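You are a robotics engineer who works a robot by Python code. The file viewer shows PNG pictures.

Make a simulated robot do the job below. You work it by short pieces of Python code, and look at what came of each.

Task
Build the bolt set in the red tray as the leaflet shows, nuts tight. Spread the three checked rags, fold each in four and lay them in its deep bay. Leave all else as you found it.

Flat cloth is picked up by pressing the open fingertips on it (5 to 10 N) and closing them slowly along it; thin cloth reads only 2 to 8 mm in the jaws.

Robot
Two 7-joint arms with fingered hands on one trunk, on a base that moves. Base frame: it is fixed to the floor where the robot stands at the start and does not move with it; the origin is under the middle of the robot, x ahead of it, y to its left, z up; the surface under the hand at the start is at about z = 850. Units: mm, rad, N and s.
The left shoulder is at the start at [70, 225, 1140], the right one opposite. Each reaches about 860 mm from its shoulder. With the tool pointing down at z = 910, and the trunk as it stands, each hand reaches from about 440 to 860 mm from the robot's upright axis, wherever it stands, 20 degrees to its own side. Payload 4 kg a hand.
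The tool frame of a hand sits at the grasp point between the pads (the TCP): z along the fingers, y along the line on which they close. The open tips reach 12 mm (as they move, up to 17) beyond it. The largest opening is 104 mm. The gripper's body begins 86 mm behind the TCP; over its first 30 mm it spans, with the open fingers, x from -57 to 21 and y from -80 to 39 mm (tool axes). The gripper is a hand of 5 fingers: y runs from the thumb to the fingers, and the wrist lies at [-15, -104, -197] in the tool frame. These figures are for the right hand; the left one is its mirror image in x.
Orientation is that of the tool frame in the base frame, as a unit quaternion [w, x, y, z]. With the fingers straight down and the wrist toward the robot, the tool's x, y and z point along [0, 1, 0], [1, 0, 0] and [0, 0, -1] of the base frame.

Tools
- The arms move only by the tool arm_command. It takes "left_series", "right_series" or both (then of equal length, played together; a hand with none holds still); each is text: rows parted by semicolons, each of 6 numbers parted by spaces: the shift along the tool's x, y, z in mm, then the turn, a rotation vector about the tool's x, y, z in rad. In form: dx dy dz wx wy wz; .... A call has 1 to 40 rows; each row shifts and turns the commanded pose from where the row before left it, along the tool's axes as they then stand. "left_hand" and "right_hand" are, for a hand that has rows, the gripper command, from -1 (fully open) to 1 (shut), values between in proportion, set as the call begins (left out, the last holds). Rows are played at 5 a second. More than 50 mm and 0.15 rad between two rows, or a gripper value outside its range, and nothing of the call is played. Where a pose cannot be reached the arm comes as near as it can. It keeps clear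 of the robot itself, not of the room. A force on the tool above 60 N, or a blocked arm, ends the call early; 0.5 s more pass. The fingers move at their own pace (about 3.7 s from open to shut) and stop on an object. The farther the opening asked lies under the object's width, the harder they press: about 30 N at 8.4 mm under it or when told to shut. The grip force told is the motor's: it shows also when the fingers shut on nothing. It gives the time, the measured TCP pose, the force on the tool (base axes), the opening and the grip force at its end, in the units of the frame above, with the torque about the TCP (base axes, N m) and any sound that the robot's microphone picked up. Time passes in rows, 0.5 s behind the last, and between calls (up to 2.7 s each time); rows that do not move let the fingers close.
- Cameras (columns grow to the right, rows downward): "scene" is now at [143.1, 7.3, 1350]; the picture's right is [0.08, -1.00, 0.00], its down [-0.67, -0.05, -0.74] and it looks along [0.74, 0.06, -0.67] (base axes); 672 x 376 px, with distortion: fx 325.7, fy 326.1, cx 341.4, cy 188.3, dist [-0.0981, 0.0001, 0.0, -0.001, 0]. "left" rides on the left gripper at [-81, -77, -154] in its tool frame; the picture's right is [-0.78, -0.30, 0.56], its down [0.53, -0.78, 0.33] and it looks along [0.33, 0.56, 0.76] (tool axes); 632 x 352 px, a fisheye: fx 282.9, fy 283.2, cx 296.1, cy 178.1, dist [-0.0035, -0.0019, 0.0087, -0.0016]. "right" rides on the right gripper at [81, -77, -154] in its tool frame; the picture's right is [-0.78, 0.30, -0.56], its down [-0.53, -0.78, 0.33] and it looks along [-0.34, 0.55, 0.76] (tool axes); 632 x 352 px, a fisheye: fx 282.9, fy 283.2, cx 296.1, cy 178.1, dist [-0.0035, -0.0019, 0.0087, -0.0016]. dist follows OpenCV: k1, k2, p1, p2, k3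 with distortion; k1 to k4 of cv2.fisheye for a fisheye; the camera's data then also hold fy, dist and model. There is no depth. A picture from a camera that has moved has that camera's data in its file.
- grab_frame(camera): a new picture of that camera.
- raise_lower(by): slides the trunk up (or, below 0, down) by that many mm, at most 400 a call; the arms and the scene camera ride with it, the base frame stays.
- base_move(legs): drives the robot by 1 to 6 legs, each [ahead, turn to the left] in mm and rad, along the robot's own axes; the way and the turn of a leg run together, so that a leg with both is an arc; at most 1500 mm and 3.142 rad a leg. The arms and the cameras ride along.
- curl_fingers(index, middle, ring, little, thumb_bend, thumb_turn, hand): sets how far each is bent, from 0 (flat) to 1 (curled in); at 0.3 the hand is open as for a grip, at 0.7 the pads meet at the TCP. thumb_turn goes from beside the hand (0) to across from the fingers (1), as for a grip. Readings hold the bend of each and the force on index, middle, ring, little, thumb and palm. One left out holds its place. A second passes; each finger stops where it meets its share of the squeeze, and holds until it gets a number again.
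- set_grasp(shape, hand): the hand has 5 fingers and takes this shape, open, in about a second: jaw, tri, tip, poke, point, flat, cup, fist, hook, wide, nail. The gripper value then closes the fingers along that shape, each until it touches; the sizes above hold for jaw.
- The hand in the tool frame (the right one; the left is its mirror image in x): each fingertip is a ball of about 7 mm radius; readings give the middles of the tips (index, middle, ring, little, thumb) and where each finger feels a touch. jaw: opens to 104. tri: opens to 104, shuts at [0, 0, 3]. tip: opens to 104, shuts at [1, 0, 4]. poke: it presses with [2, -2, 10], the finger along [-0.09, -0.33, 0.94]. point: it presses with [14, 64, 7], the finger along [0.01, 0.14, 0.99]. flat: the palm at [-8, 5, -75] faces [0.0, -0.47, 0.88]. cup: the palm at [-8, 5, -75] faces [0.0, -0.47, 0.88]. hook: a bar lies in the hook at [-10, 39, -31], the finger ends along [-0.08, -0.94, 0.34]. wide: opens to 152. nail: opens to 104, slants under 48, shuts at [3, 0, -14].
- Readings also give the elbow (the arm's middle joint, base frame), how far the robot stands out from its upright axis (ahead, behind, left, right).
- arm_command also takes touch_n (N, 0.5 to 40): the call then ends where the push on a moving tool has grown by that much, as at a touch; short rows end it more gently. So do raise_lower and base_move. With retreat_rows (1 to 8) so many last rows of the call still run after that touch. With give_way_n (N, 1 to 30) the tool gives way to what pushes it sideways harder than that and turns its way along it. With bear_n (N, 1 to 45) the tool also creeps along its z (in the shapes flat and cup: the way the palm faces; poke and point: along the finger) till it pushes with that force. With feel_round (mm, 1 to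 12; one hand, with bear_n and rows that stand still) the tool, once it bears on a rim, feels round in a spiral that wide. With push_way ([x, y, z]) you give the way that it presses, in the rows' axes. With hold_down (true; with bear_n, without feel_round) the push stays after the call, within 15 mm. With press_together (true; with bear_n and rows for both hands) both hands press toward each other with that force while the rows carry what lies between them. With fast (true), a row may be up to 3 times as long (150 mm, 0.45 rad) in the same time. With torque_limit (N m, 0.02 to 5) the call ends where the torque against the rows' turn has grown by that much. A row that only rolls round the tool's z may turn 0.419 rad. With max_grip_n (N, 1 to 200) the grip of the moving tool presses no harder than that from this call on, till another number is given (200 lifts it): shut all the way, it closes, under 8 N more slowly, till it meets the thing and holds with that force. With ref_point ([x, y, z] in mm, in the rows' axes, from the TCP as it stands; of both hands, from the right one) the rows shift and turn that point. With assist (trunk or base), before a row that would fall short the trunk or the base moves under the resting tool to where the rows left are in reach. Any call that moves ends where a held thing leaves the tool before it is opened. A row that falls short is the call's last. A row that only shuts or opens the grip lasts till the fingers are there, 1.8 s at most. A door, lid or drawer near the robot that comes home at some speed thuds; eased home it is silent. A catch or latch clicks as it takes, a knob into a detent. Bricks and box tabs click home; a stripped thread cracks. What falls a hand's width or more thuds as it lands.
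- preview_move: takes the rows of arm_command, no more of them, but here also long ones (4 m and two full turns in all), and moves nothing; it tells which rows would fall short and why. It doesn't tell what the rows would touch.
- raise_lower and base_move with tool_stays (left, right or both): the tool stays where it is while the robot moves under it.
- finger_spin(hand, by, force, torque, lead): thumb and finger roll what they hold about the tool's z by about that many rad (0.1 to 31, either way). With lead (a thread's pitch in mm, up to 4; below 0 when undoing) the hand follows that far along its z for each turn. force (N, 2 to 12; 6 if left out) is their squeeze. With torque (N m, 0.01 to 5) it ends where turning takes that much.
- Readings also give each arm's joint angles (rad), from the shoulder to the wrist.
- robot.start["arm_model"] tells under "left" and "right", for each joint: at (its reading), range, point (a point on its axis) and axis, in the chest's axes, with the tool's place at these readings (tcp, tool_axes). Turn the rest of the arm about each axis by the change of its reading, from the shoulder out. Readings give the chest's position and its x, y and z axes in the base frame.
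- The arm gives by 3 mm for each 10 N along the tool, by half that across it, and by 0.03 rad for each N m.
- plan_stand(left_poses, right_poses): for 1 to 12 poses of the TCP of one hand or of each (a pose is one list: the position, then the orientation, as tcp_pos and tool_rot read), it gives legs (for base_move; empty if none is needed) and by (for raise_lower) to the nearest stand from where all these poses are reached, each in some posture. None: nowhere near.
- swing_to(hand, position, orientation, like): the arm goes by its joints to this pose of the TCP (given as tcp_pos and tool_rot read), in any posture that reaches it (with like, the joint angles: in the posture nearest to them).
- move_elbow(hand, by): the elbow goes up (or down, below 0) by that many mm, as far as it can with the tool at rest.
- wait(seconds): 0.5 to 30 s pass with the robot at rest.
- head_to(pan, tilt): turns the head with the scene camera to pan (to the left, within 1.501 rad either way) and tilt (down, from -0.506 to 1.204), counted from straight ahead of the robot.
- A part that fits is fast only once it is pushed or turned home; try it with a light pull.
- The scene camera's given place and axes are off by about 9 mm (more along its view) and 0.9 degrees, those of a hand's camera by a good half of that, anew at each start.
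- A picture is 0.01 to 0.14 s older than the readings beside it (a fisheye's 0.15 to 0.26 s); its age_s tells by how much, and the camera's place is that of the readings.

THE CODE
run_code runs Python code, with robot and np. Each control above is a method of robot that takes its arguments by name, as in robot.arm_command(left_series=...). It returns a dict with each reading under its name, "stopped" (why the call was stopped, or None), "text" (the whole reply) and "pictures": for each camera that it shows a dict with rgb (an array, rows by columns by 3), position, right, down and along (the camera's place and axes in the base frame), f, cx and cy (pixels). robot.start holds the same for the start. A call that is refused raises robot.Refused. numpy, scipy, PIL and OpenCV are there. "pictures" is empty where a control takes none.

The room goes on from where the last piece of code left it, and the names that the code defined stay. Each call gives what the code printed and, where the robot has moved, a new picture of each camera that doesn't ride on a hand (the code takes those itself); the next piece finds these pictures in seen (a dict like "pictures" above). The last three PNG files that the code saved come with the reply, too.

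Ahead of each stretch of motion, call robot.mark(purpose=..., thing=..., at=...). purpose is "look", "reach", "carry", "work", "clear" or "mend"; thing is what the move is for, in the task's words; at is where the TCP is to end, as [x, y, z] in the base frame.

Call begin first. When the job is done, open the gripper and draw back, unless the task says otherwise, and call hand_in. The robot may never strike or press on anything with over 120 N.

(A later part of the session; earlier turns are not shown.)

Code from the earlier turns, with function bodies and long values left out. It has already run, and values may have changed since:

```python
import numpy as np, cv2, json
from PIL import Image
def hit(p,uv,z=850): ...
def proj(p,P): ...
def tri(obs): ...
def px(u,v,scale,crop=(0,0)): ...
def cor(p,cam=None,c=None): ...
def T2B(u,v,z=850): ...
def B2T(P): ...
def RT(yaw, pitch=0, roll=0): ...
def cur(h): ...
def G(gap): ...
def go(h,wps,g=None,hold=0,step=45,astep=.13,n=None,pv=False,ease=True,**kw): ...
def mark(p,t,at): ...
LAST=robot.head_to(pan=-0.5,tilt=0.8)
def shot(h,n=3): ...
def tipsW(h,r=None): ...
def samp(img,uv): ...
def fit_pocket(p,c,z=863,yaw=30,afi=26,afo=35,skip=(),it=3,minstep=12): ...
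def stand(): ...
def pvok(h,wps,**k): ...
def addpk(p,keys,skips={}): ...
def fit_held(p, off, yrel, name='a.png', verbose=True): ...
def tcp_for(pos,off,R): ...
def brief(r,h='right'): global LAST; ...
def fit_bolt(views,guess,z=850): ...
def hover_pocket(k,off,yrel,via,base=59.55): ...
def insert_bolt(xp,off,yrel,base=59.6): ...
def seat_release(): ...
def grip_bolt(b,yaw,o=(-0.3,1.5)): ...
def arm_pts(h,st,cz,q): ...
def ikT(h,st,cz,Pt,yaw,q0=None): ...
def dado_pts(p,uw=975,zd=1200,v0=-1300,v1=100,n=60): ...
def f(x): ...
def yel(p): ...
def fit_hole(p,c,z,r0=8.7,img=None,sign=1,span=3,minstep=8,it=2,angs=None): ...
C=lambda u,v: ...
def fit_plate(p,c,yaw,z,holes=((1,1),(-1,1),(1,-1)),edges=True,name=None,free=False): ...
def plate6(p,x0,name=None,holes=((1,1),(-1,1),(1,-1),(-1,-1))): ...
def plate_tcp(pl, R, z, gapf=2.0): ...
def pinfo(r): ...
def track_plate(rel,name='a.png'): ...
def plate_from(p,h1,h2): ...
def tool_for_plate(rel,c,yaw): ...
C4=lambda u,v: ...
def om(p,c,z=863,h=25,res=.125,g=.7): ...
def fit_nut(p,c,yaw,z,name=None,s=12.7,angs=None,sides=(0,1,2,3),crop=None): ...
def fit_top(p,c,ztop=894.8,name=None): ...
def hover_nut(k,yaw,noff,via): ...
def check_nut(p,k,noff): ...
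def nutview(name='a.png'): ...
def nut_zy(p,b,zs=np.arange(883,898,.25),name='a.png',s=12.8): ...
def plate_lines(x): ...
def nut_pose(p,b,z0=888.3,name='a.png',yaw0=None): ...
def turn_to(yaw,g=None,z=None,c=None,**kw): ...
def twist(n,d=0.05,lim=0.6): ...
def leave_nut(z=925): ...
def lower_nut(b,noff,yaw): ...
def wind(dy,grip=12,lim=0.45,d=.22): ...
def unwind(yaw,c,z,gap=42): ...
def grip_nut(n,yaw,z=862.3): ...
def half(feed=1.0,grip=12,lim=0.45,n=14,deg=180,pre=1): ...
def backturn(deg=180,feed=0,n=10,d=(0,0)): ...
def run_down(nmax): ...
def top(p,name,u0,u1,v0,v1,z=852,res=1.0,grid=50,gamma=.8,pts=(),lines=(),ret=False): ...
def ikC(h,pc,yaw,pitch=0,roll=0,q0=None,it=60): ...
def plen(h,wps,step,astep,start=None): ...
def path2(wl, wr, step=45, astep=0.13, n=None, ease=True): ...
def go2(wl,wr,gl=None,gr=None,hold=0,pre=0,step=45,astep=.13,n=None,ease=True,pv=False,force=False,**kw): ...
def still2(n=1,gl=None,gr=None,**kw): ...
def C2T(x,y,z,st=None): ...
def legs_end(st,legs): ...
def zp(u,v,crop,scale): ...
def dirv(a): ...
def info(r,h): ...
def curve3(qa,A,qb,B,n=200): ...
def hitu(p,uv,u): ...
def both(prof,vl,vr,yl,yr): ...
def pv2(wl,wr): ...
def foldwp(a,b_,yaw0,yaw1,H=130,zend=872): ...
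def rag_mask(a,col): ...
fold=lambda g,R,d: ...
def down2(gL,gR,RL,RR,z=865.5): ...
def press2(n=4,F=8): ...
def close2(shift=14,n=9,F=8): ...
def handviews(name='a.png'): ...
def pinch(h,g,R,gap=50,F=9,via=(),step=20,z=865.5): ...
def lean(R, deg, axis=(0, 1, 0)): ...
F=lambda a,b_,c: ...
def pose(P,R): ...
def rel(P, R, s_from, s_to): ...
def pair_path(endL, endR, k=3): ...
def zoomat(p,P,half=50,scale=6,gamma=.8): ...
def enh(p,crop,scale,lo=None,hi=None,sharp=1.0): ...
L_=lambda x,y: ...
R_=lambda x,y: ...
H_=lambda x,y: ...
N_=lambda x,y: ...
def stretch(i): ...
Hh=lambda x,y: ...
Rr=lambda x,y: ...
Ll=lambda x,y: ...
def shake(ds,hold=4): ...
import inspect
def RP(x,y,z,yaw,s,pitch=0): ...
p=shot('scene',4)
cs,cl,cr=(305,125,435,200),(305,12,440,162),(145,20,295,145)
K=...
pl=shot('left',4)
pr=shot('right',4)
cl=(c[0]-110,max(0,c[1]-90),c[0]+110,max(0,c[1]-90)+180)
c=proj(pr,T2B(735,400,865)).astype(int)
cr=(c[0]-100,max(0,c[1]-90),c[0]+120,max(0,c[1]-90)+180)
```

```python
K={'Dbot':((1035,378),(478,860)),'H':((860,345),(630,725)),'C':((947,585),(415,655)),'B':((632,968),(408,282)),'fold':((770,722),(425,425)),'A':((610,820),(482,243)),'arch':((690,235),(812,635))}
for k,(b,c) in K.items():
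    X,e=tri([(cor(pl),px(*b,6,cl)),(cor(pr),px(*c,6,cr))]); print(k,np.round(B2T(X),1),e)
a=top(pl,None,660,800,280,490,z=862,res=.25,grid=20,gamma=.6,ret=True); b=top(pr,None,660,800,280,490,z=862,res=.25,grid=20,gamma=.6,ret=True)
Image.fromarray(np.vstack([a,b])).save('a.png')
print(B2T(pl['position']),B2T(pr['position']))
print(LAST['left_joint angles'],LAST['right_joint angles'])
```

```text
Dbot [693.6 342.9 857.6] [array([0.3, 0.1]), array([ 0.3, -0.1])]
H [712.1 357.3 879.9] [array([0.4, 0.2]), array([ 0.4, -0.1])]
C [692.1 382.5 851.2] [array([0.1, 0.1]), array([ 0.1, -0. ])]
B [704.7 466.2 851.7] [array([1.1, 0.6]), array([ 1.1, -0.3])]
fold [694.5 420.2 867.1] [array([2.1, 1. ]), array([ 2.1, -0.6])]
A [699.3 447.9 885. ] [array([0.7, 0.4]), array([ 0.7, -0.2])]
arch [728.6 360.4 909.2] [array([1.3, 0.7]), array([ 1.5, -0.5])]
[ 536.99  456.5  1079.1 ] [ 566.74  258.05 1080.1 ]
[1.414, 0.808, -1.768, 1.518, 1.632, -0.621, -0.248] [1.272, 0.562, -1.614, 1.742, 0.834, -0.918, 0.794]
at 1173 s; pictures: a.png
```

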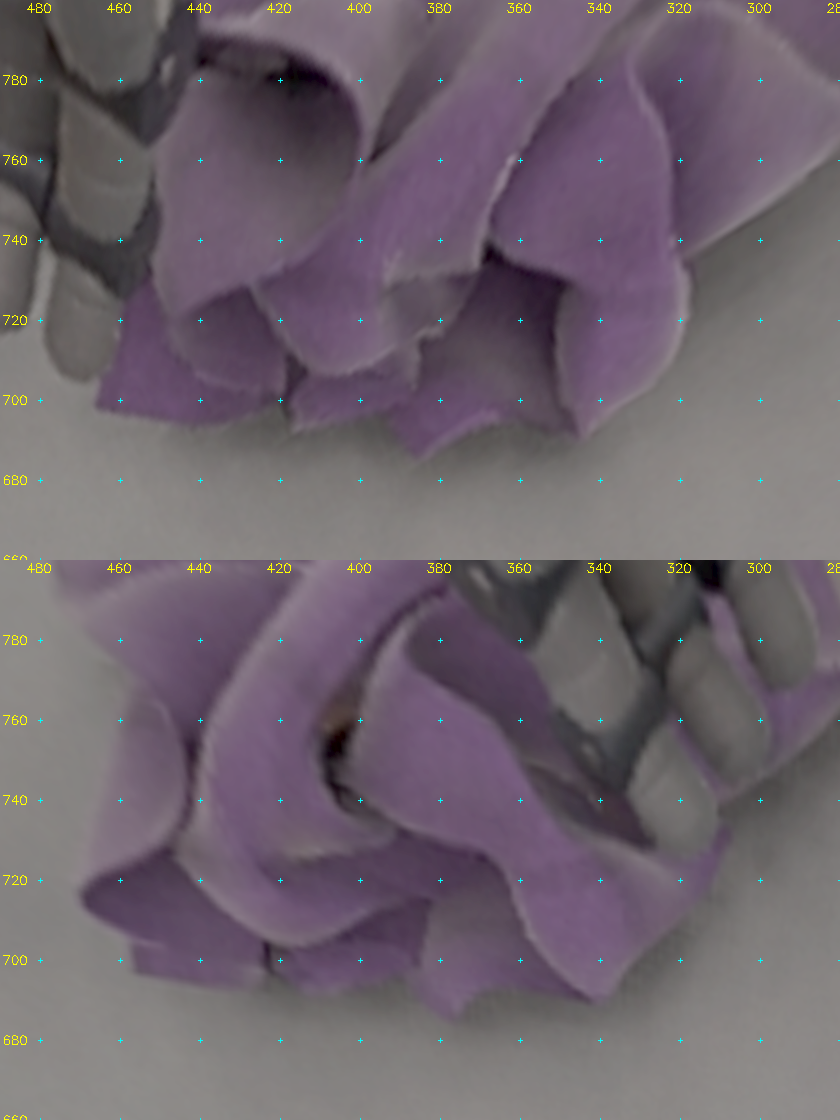

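```python
mark('reach','purple checked rag',(708,336,868))
w=[((700,327,922),RT(48)),((707,335,895),RT(48)),((707,335,868),RT(48))]
print(pvok('right',w))
r=go('right',w,g=G(28),step=22)
pl=shot('left',3); pr=shot('right',3)
Image.fromarray(enh(pl,(250,20,450,200),5)).save('b.png')
Image.fromarray(enh(pr,(160,110,380,300),5)).save('c.png')
```

```text
True
t 1175.3 | r T[706.9 335.5 868.8] y48.3 F[0.5 1.7 3.9] gap 26.5 gf 0.0 right joints allow a turn about the tool's z of: [1.745, -1.571]
at 1175 s; pictures: scene, b.png, c.png
```

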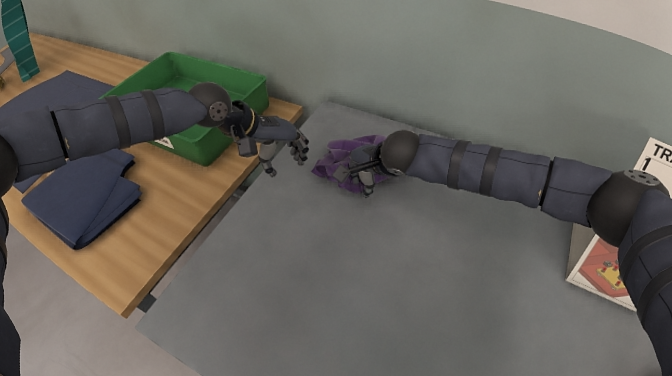

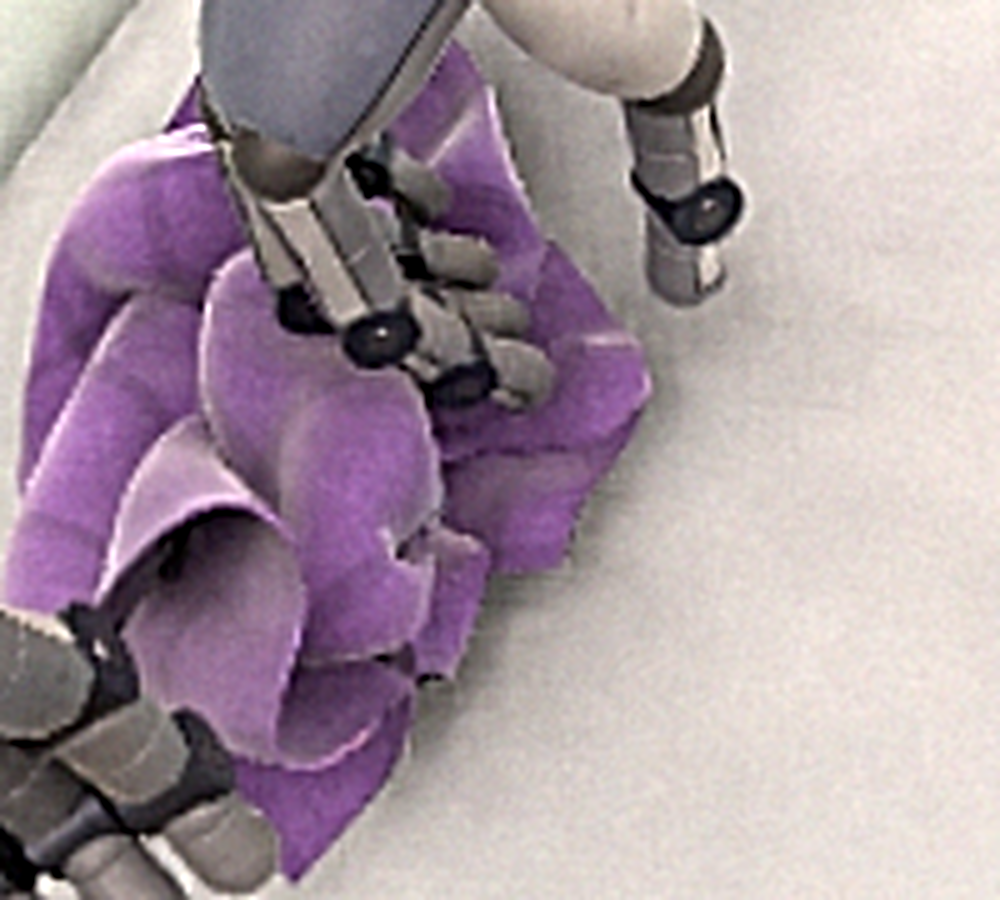

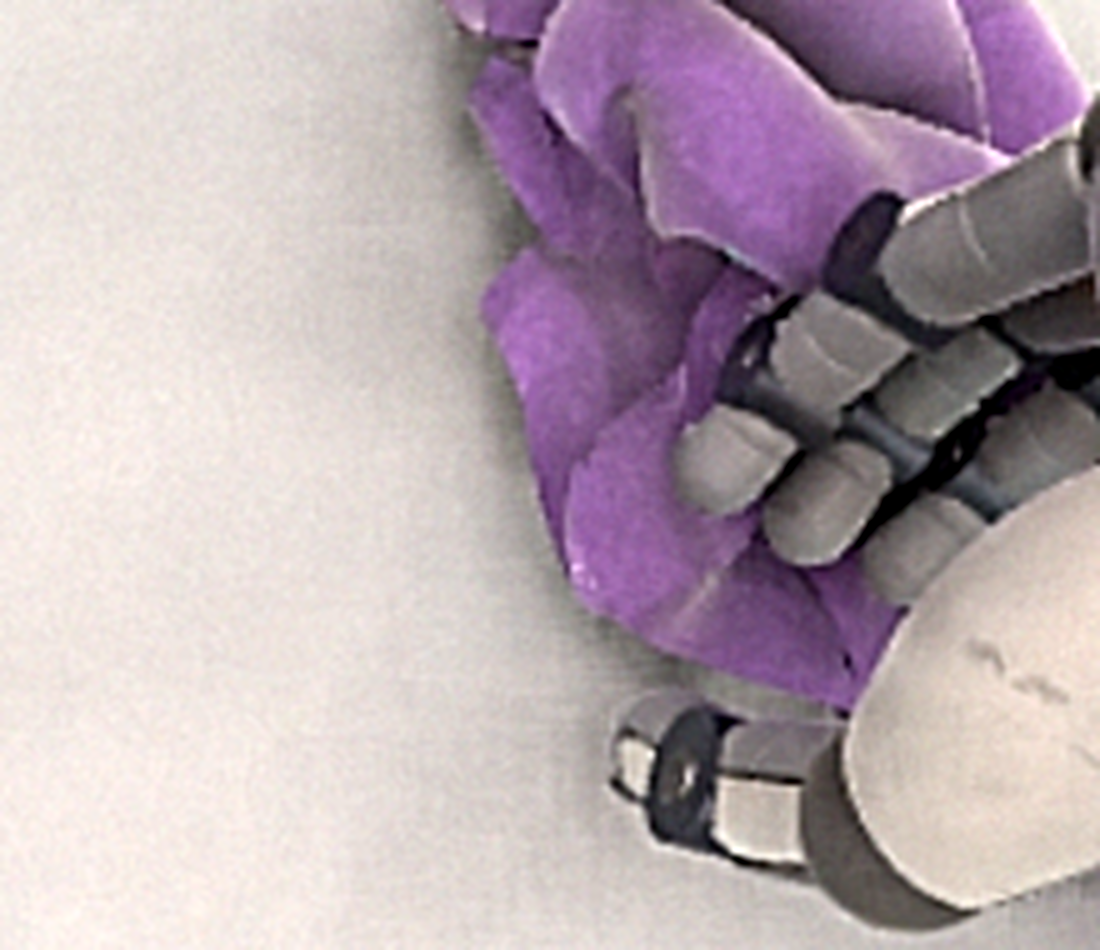

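```python
mark('work','purple checked rag',(707,335,865))
r=go('right',[((707,335,864.5),RT(48))],g=1,hold=6,n=1,max_grip_n=8)
pl=shot('left',3); pr=shot('right',3)
Image.fromarray(enh(pl,(250,20,450,200),5)).save('b.png')
Image.fromarray(enh(pr,(160,110,380,300),5)).save('c.png')
print(LAST['right_finger forces'])
```

```text
t 1177.2 | r T[707.  335.1 864.6] y47.8 F[0.  3.7 5.6] gap 0.0 gf 7.7 right joints allow a turn about the tool's z of: [1.745, -1.396]
[0.0, 0.0, 0.0, 0.0, 0.0, 0.1]
at 1177 s; pictures: scene, b.png, c.png
```

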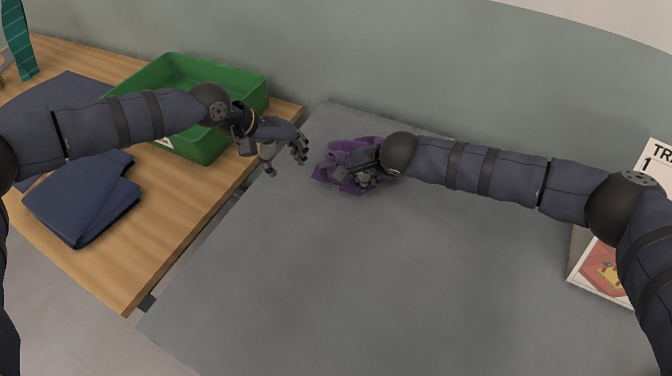

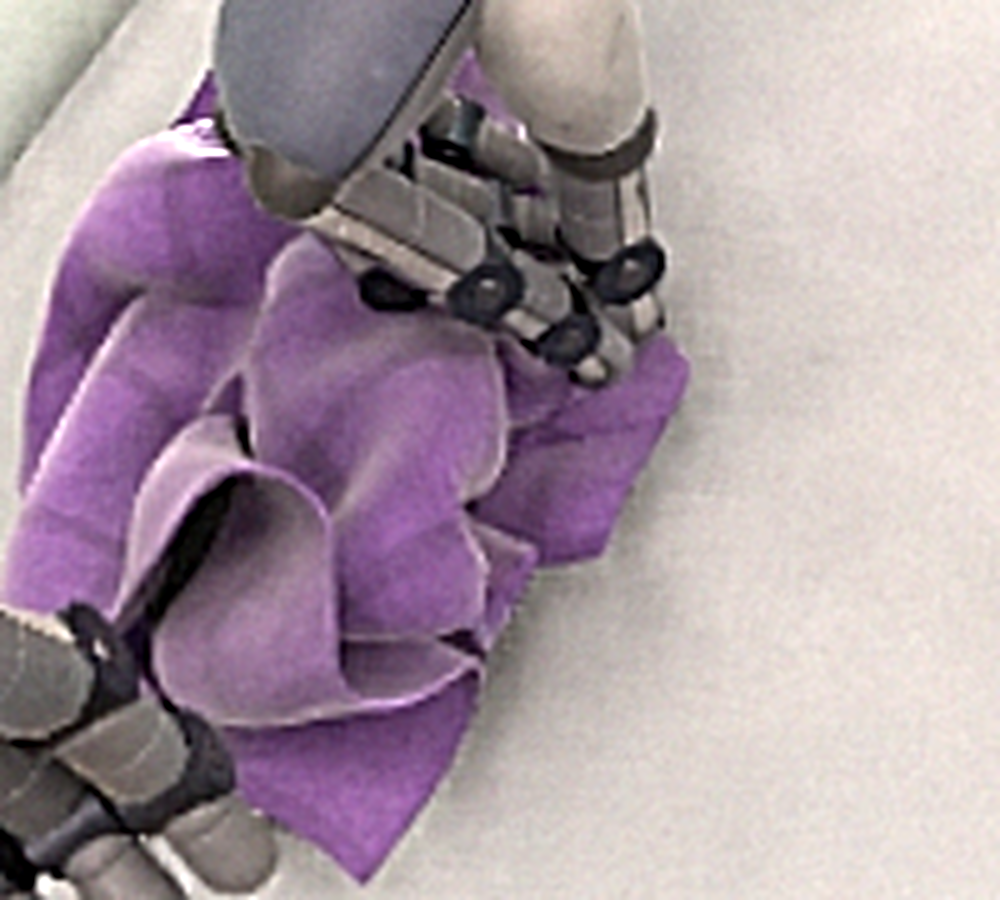

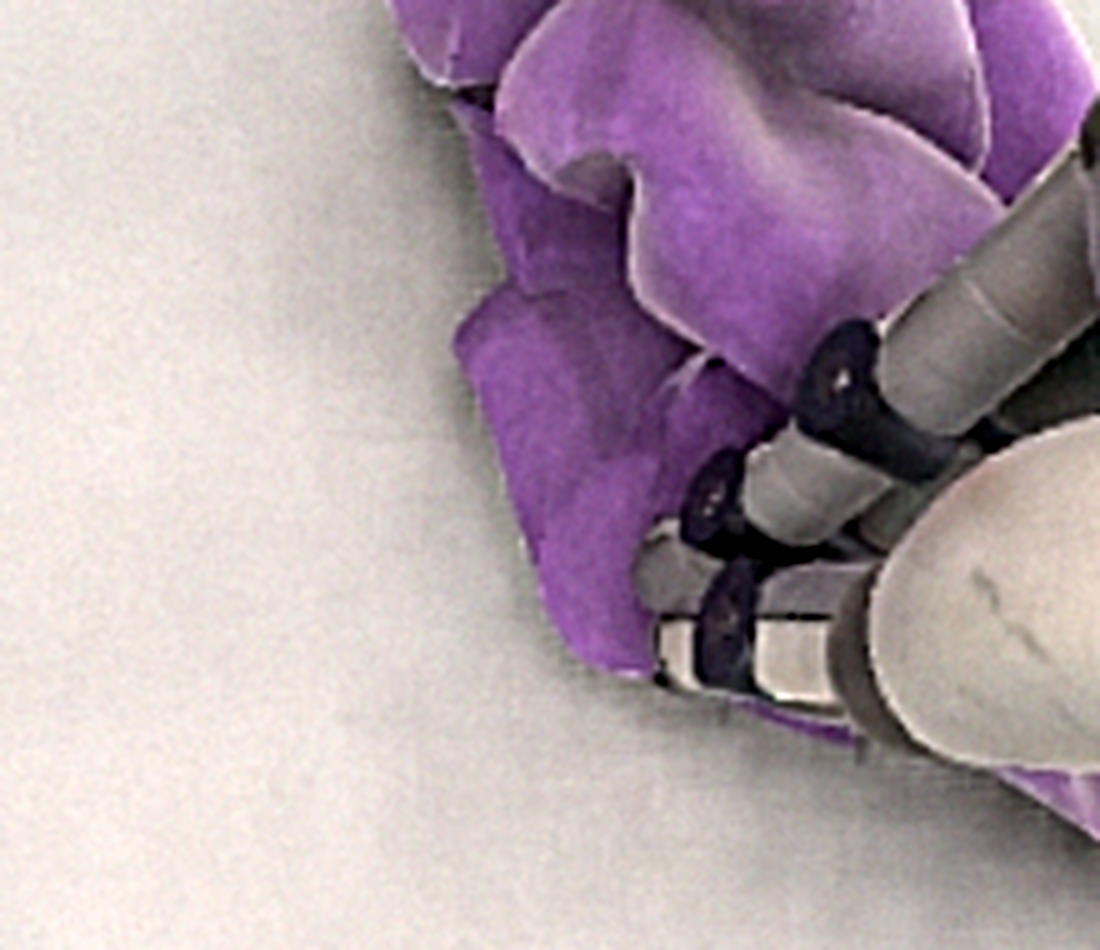

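```python
r=go('right',[((705,330,895),RT(48))],g=1,n=3,hold=1,max_grip_n=20)
pl=shot('left',3); pr=shot('right',3)
Image.fromarray(enh(pl,(250,10,450,200),5)).save('b.png')
Image.fromarray(enh(pr,(160,110,380,300),5)).save('c.png')
print(LAST['right_finger forces'])
```

```text
t 1178.5 | r T[704.7 329.5 894.4] y48.3 F[-0.9  2.3  0.3] gap 0.0 gf 2.9 right joints allow a turn about the tool's z of: [1.92, -1.571]
[0.0, 0.0, 0.0, 0.1, 0.0, 0.0]
at 1179 s; pictures: scene, b.png, c.png
```

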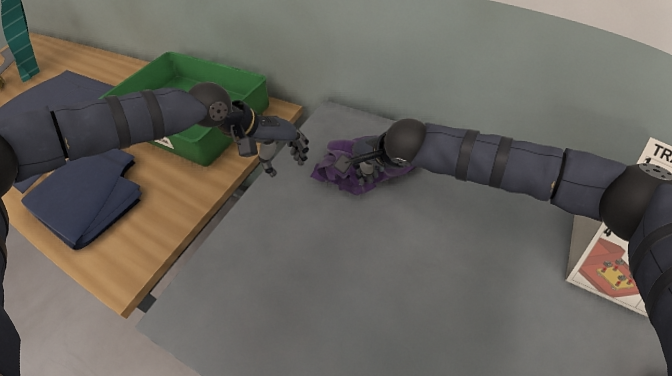

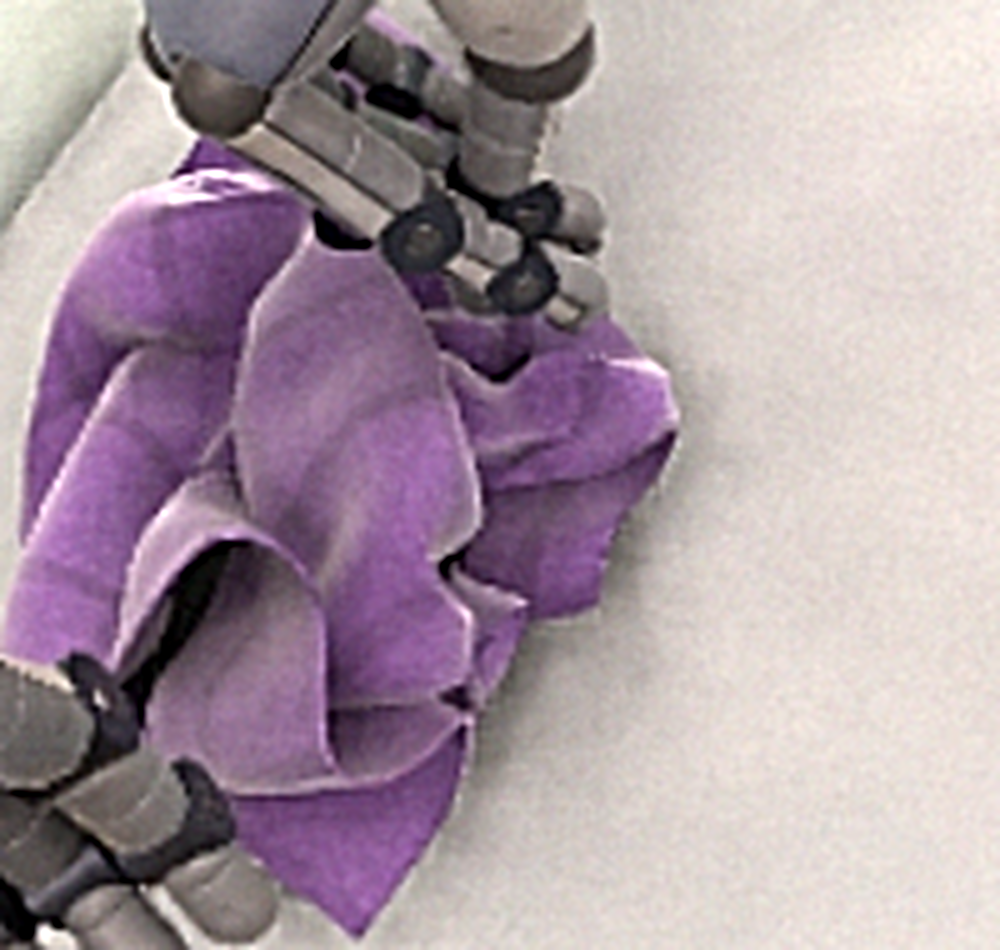

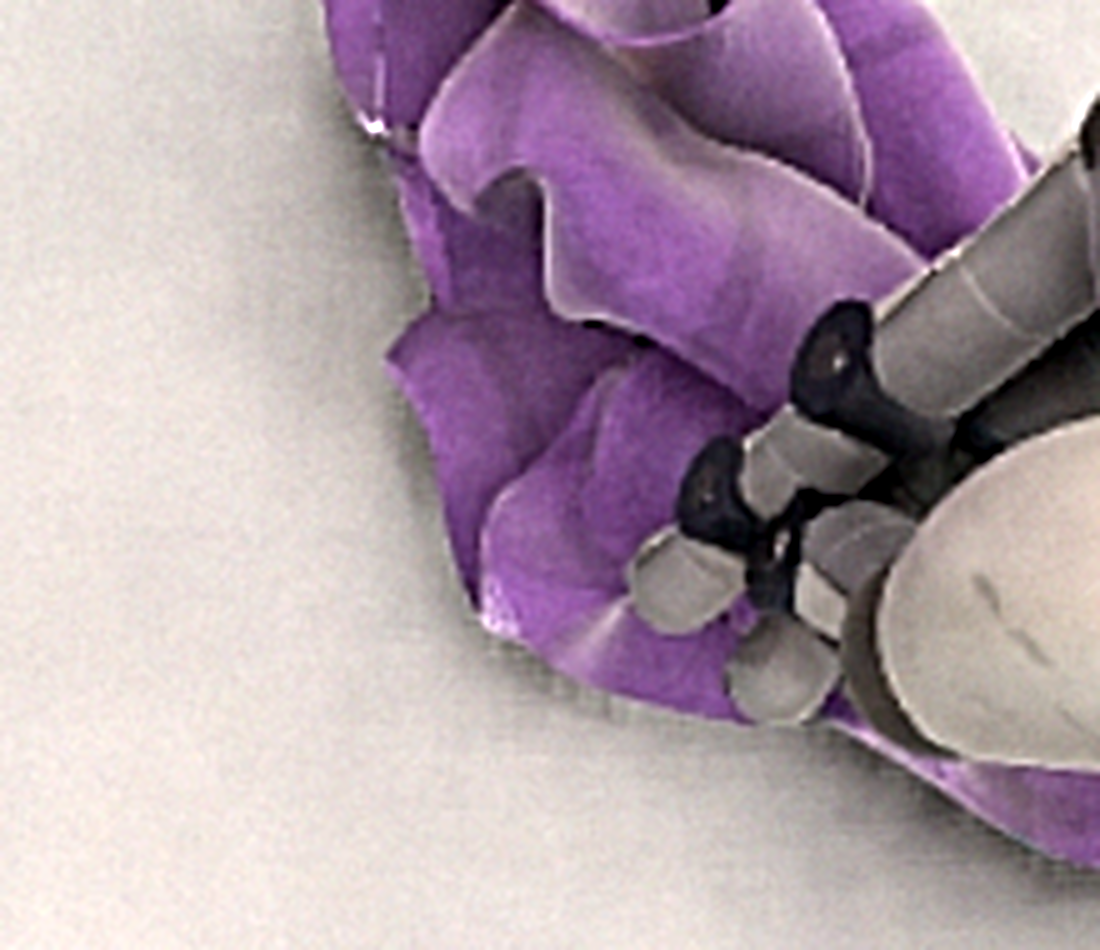

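```python
cl=(250,10,450,200); cr=(160,110,380,300)
K={'Dbot':((678,430),(480,610)),'C':((598,603),(388,358)),'H':((505,485),(570,440))}
for k,(b,c) in K.items():
    X,e=tri([(cor(pl),px(*b,5,cl)),(cor(pr),px(*c,5,cr))]); print(k,np.round(B2T(X),1),e)
print('B',B2T(hit(cor(pl),px(358,938,5,cl),851.5)))
a=top(pl,None,660,800,280,490,z=854,res=.25,grid=20,gamma=.6,ret=True); b=top(pr,None,660,800,280,490,z=854,res=.25,grid=20,gamma=.6,ret=True)
Image.fromarray(np.vstack([a,b])).save('a.png')
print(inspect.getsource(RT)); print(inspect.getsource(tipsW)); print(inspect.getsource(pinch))
```

```text
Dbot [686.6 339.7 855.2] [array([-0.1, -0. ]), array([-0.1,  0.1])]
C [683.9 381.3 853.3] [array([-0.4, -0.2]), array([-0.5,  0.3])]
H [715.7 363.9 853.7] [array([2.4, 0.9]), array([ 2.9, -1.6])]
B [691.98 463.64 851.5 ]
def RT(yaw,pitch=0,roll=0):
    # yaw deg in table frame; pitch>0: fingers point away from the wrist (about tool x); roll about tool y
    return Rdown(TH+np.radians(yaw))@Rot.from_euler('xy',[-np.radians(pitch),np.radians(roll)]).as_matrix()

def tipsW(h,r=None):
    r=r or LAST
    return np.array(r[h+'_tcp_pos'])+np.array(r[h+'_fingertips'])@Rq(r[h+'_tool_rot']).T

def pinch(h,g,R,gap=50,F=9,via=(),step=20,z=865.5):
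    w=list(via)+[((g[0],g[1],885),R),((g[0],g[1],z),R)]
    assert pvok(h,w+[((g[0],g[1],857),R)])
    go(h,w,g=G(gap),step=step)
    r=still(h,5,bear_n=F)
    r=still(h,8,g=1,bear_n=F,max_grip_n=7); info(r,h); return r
at 1179 s; pictures: a.png
```

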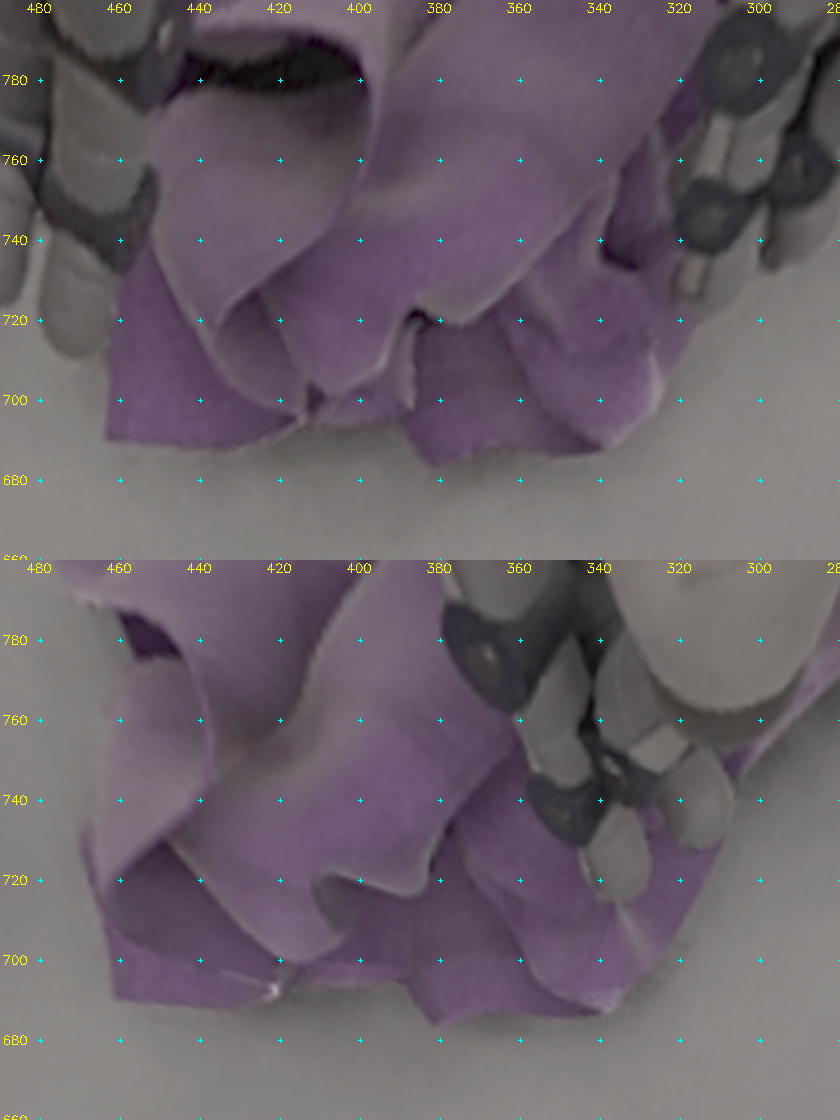

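```python
p=shot('scene',2)
for nm,uv in dict(bin_top_near=(222,140),bin_bot_near=(205,165),bin_top_far=(266,78),side_corner=(125,318),side_far=(302,107)).items():
    print(nm,[np.round(B2T(hit(cor(p),uv,z))) for z in (850,900,930)])
def thumbpose(uv,yaw,pitch,gap=10,z=859):
    # TCP so that the thumb tip's middle is at (u,v,z)
    R=RT(yaw,pitch); P=T2B(uv[0],uv[1],z)-R@np.array([0,-(gap/2+7),3.]); return (B2T(P),R)
aL=[thumbpose((690,460),-40,20,z=900),thumbpose((701,454),-40,20,z=880),thumbpose((701,454),-40,20,z=861)]
aR=[thumbpose((700,332),55,20,z=895),thumbpose((703,337),55,20,z=880),thumbpose((703,337),55,20,z=865)]
print([np.round(a[0],1) for a in aL+aR])
bL=[thumbpose((640,456),-40,20,z=856)]; bR=[thumbpose((640,190),55,20,z=858)]
print(go2(aL+bL,aR+bR,pv=True))
```

```text
bin_top_near [array([703., 742., 850.]), array([666., 693., 900.]), array([644., 664., 930.])]
bin_bot_near [array([612., 723., 850.]), array([583., 676., 900.]), array([565., 648., 930.])]
bin_top_far [array([999., 802., 850.]), array([937., 748., 900.]), array([900., 716., 930.])]
side_corner [array([241., 610., 850.]), array([244., 572., 900.]), array([245., 550., 930.])]
side_far [array([915., 616., 850.]), array([860., 579., 900.]), array([827., 556., 930.])]
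[array([697.9, 453.4, 906.9]), array([708.9, 447.4, 886.9]), array([708.9, 447.4, 867.9]), array([705.9, 340.4, 901.9]), array([708.9, 345.4, 886.9]), array([708.9, 345.4, 871.9])]
True
at 1179 s; pictures: scene
```

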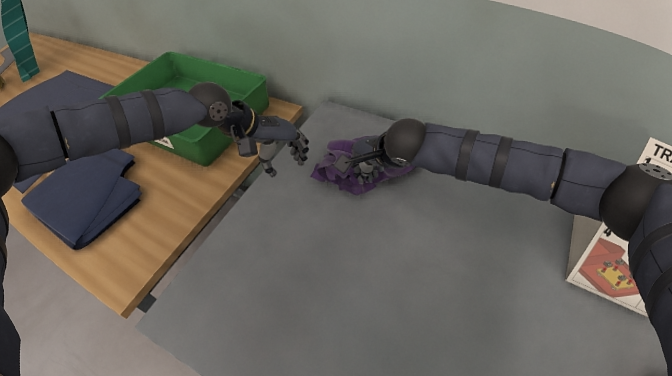

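```python
mark('mend','purple checked rag',tuple(aL[-1][0]))
r=go2(aL,aR,gl=G(10),gr=G(10),step=16,astep=.07,max_grip_n=7)
pw=[0,-np.sin(np.radians(20)),np.cos(np.radians(20))]
r=still2(5,bear_n=4.5,push_way=pw)
for h in ('left','right'): print(h,np.round([B2T(x) for x in tipsW(h)],1).tolist(),LAST[h+'_finger forces'])
pl=shot('left',3); pr=shot('right',3)
Image.fromarray(enh(pl,(240,110,460,300),5)).save('b.png')
Image.fromarray(enh(pr,(160,110,380,300),5)).save('c.png')
```

```text
t 1181.8 | l T[708.1 447.2 867.5] y-40.0 F[-0.6 -0.1  2.3] gap 10.9 gf 0.1 | r T[709.9 345.4 872.2] y55.0 F[-0.3  1.9  2.3] gap 11.7 gf 6.7 left joints allow a turn about the tool's z of: [0.873, -0.175] right joints allow a turn about the tool's z of: [2.094, -2.443]
t 1183.1 | l T[707.6 447.7 866.8] y-40.0 F[-0.9 -0.1  4.9] gap 9.0 gf 0.0 | r T[708.7 345.5 869.7] y55.0 F[-0.4  1.6  3. ] gap 7.8 gf 0.3 left joints allow a turn about the tool's z of: [0.873, -0.175] right joints allow a turn about the tool's z of: [2.094, -2.443]
left [[713.1, 434.5, 866.7], [724.1, 447.3, 867.9], [735.2, 461.1, 870.0], [743.1, 475.0, 883.5], [699.9, 453.6, 860.0]] [0.0, 0.1, 0.0, 0.0, 0.2, 0.0]
right [[711.3, 359.7, 869.9], [725.6, 350.2, 871.0], [735.9, 335.2, 872.9], [746.4, 324.2, 884.6], [704.8, 339.9, 865.5]] [0.0, 0.0, 0.1, 0.0, 0.1, 0.0]
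at 1183 s; pictures: scene, b.png, c.png
```

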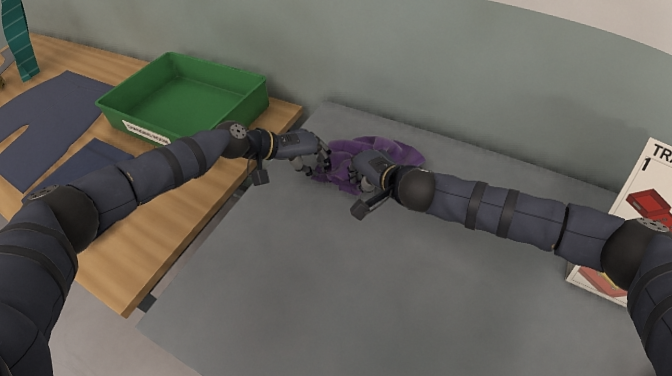

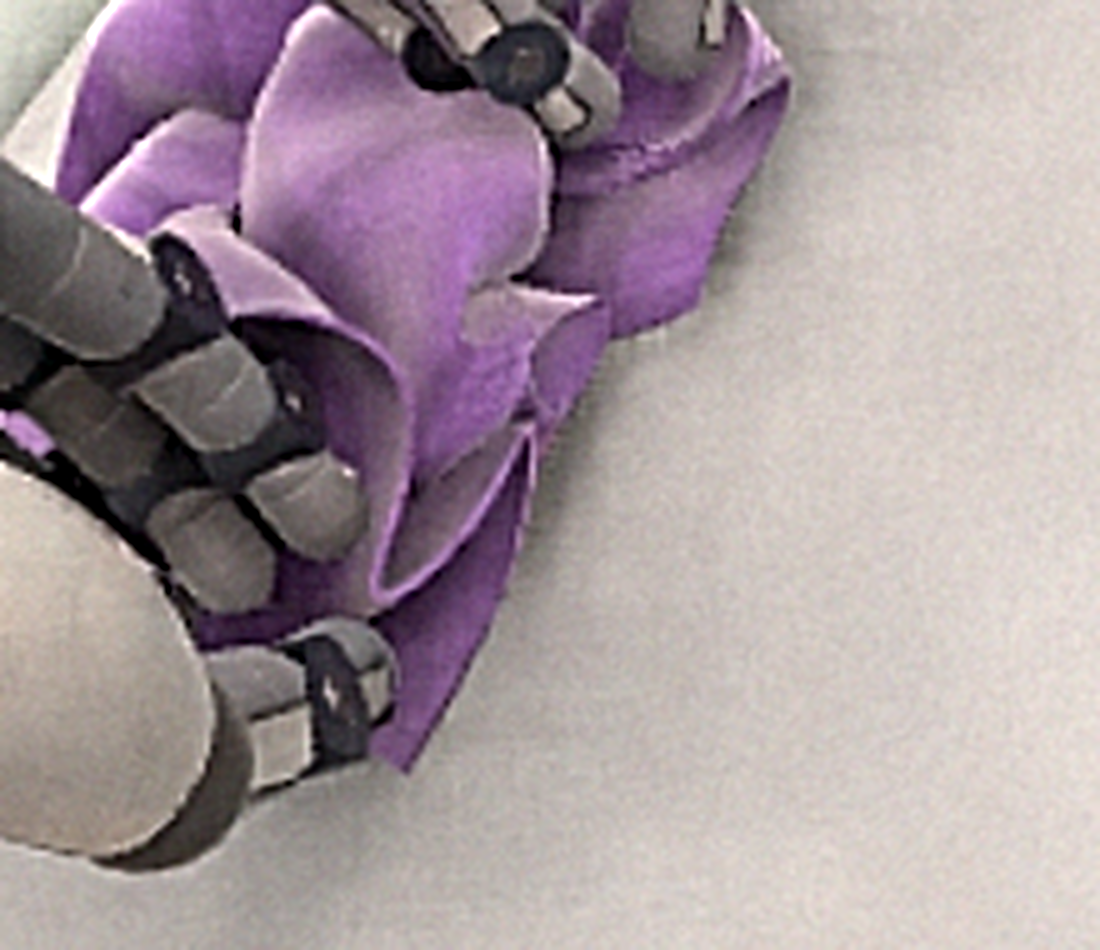

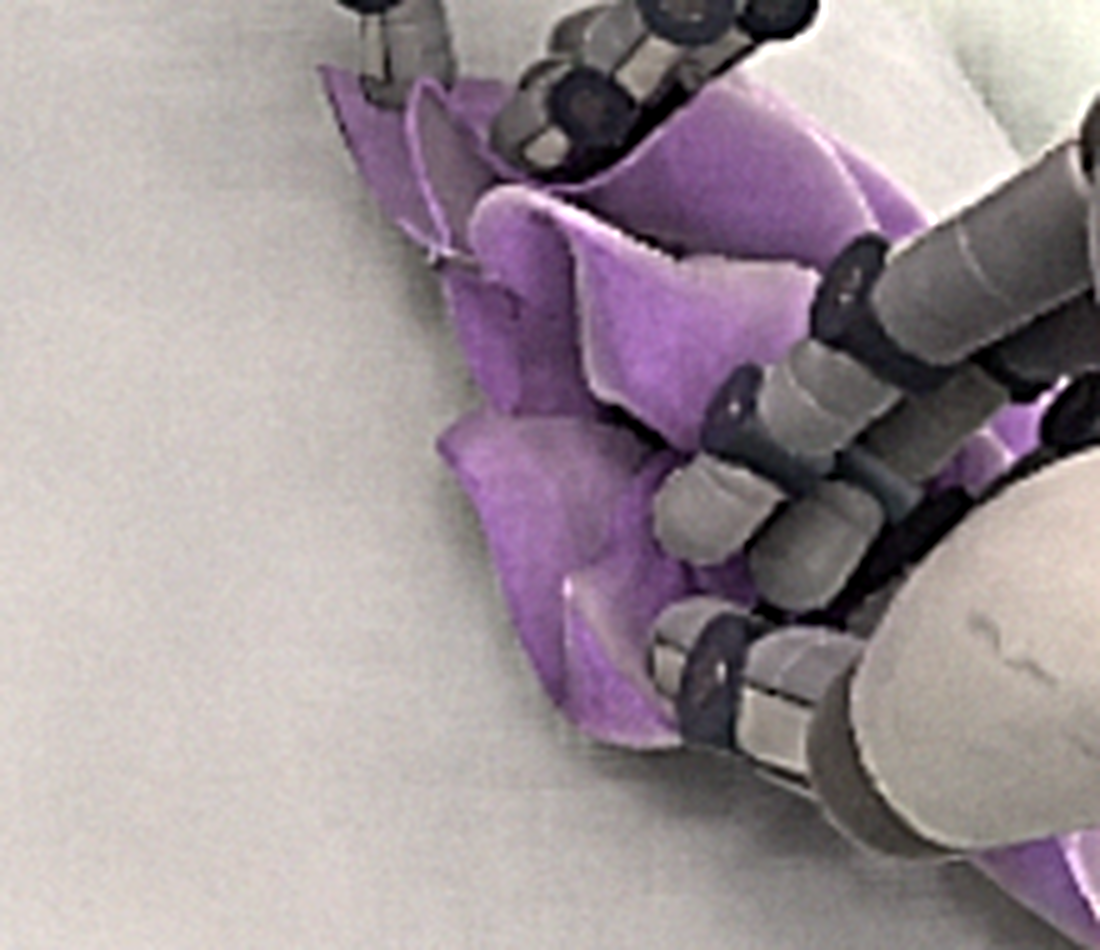

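```python
mark('work','purple checked rag',(646,230,868))
r=still2(5,bear_n=7,push_way=pw)
cL=B2T(cur('left')[0]); cR=B2T(cur('right')[0])
r=go2([(cL+[-45,2,0],cur('left')[1])],[(cR+[-48,-105,0],cur('right')[1])],step=12,bear_n=7,push_way=pw)
p=shot('scene',3); pl=shot('left',3); pr=shot('right',3)
top(p,'a.png',600,920,140,520,z=858,res=.4,gamma=.6)
Image.fromarray(enh(pl,(200,0,520,300),3.5)).save('b.png')
Image.fromarray(enh(pr,(100,0,420,300),3.5)).save('c.png')
```

```text
t 1184.6 | l T[707.9 447.2 866.5] y-40.0 F[-0.9 -0.7  7.1] gap 11.1 gf 0.1 | r T[708.6 345.6 866.3] y54.9 F[0.8 1.  6.6] gap 8.0 gf 1.2 left joints allow a turn about the tool's z of: [0.873, -0.175] right joints allow a turn about the tool's z of: [2.094, -2.269]
t 1187.2 | l T[664.6 449.5 867.7] y-40.0 F[1.4 0.4 7.9] gap 9.2 gf 0.1 | r T[661.1 242.3 863.6] y55.1 F[-0.6  5.1  6.8] gap 7.8 gf 1.2 left joints allow a turn about the tool's z of: [2.094, -0.175] right joints allow a turn about the tool's z of: [2.269, -5.411]
at 1187 s; pictures: scene, a.png, b.png, c.png
```

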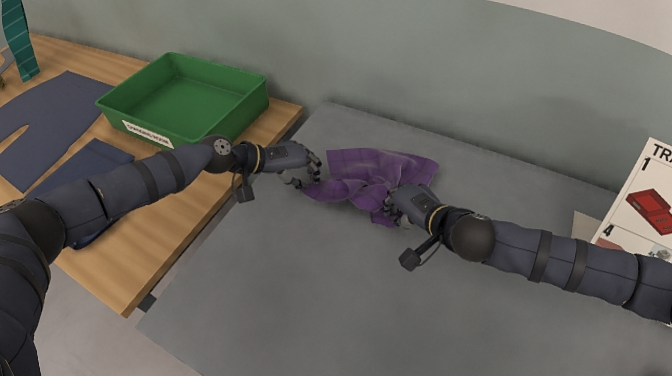

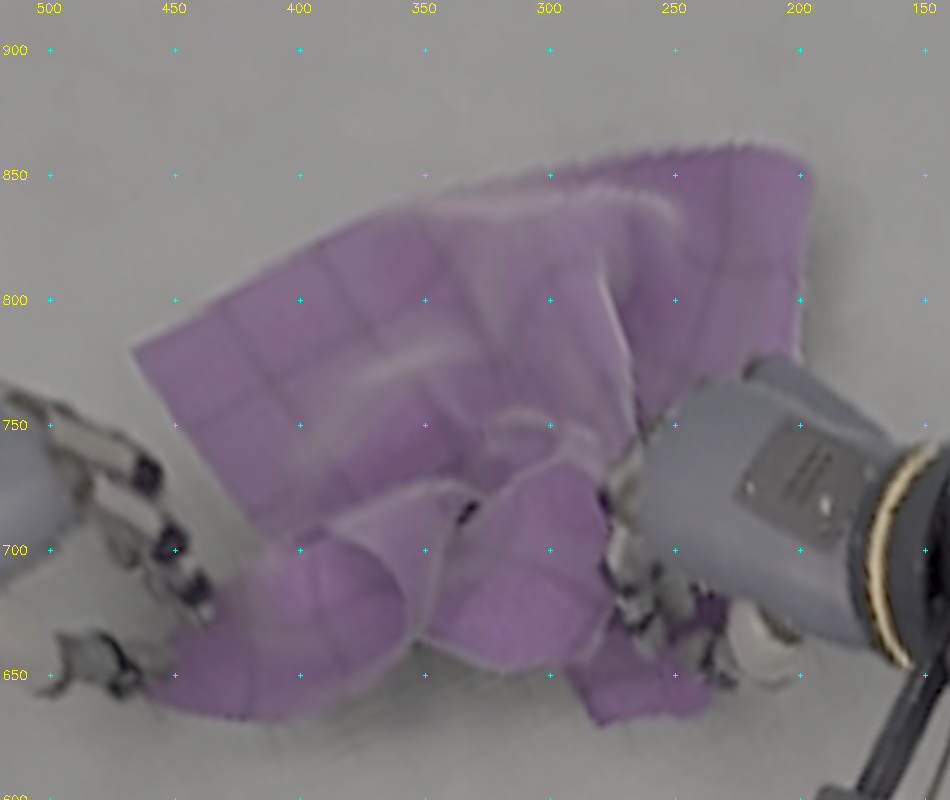

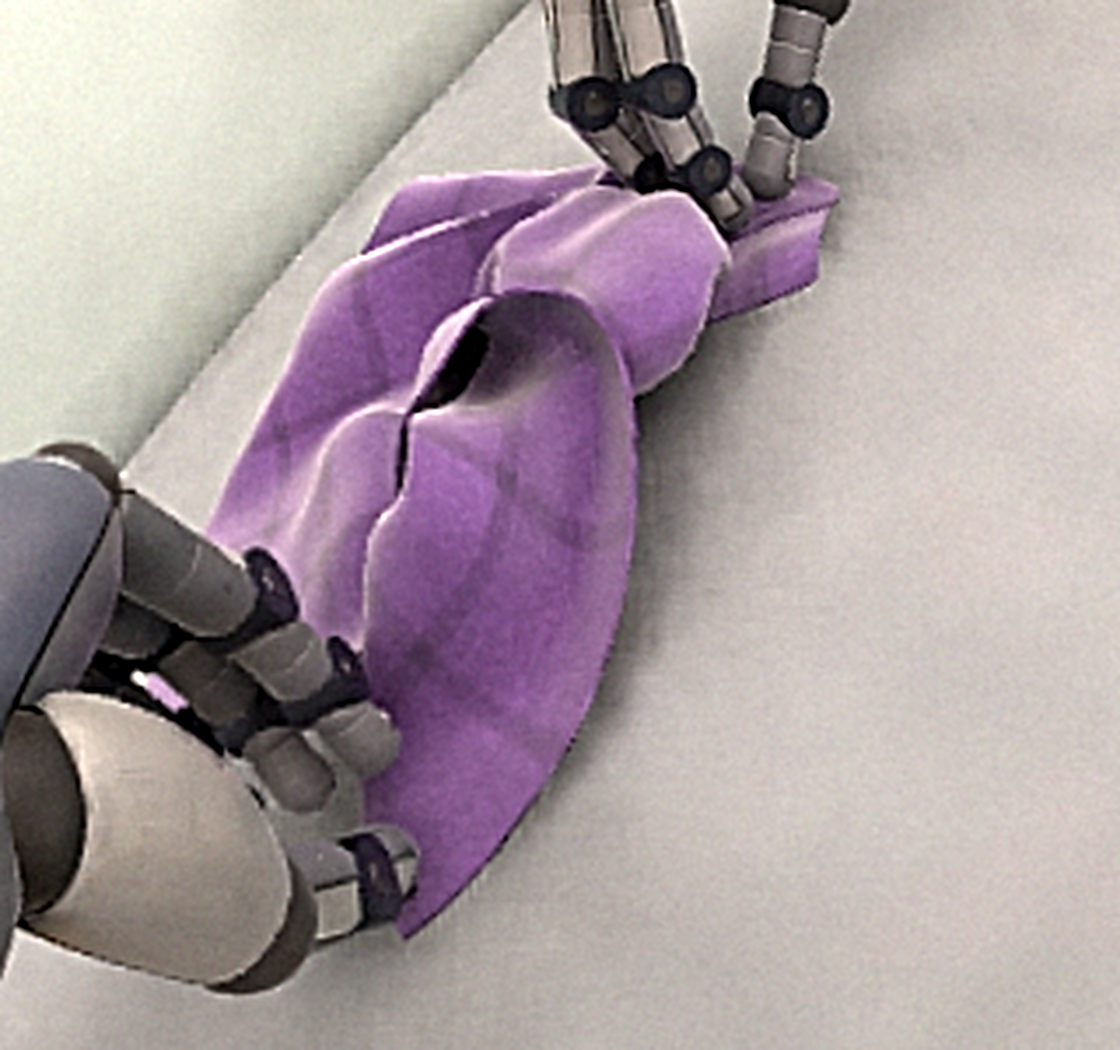

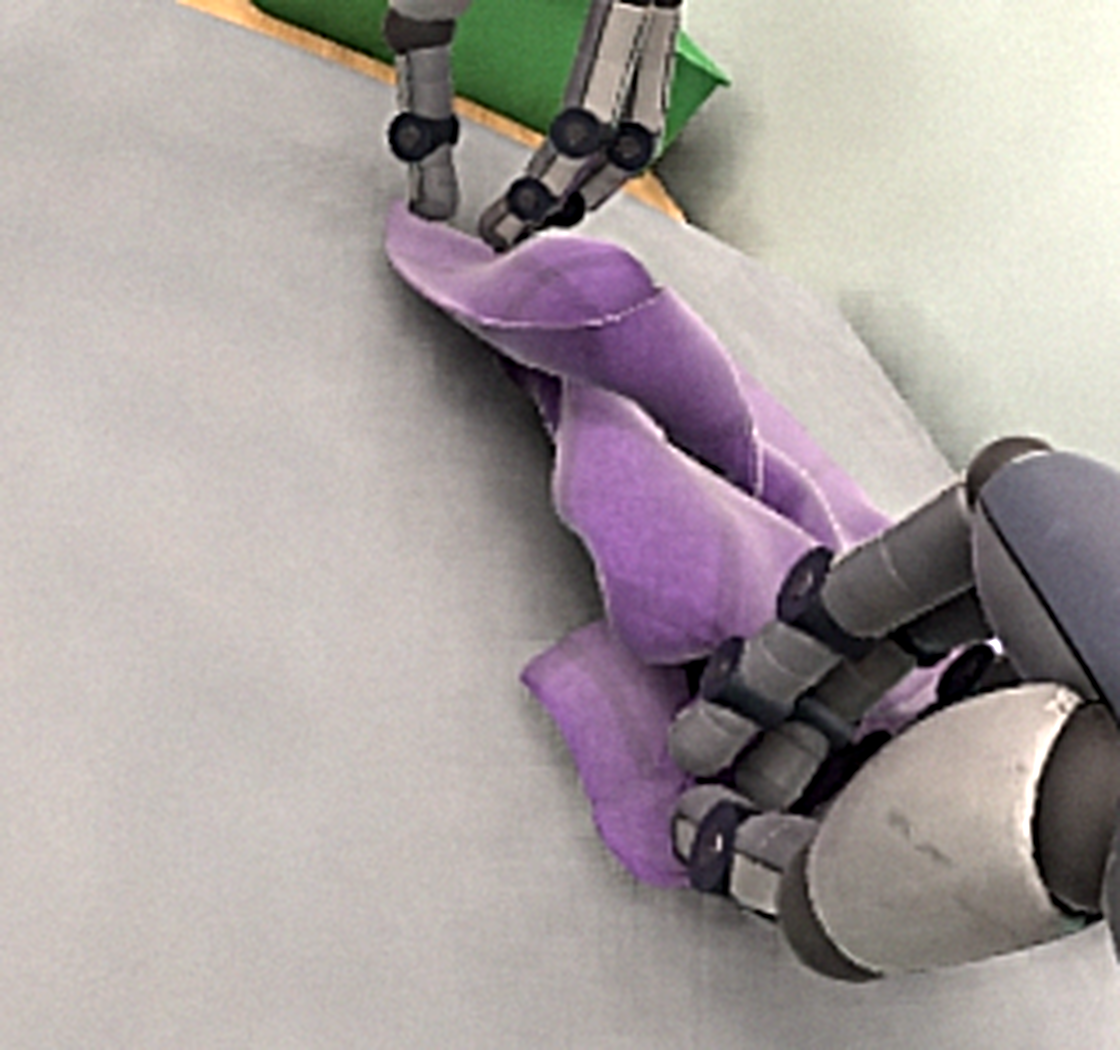

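```python
p=shot('scene',8)
Image.fromarray(enh(p,(290,135,450,240),8)).save('a.png')
def bandview(p,crop,scale):
    a=np.array(p['rgb'],float)[crop[1]:crop[3],crop[0]:crop[2]]
    m=(a[...,2]-a[...,1])>12
    g=a.sum(2); g=cv2.resize(g,None,fx=scale,fy=scale,interpolation=cv2.INTER_CUBIC); mm=cv2.resize(m.astype(np.float32),None,fx=scale,fy=scale)>.7
    lo=cv2.GaussianBlur(g*mm,(0,0),5*scale)/np.maximum(cv2.GaussianBlur(mm.astype(float),(0,0),5*scale),1e-3)
    return np.where(mm,np.clip(128+(g/np.maximum(lo,1)-1)*700,0,255),60).astype(np.uint8)
Image.fromarray(bandview(p,(290,135,450,240),8)).save('b.png')
pl=shot('left',8)
Image.fromarray(bandview(pl,(240,40,450,280),4)).save('c.png')
```

```text
at 1187 s; pictures: a.png, b.png, c.png
```

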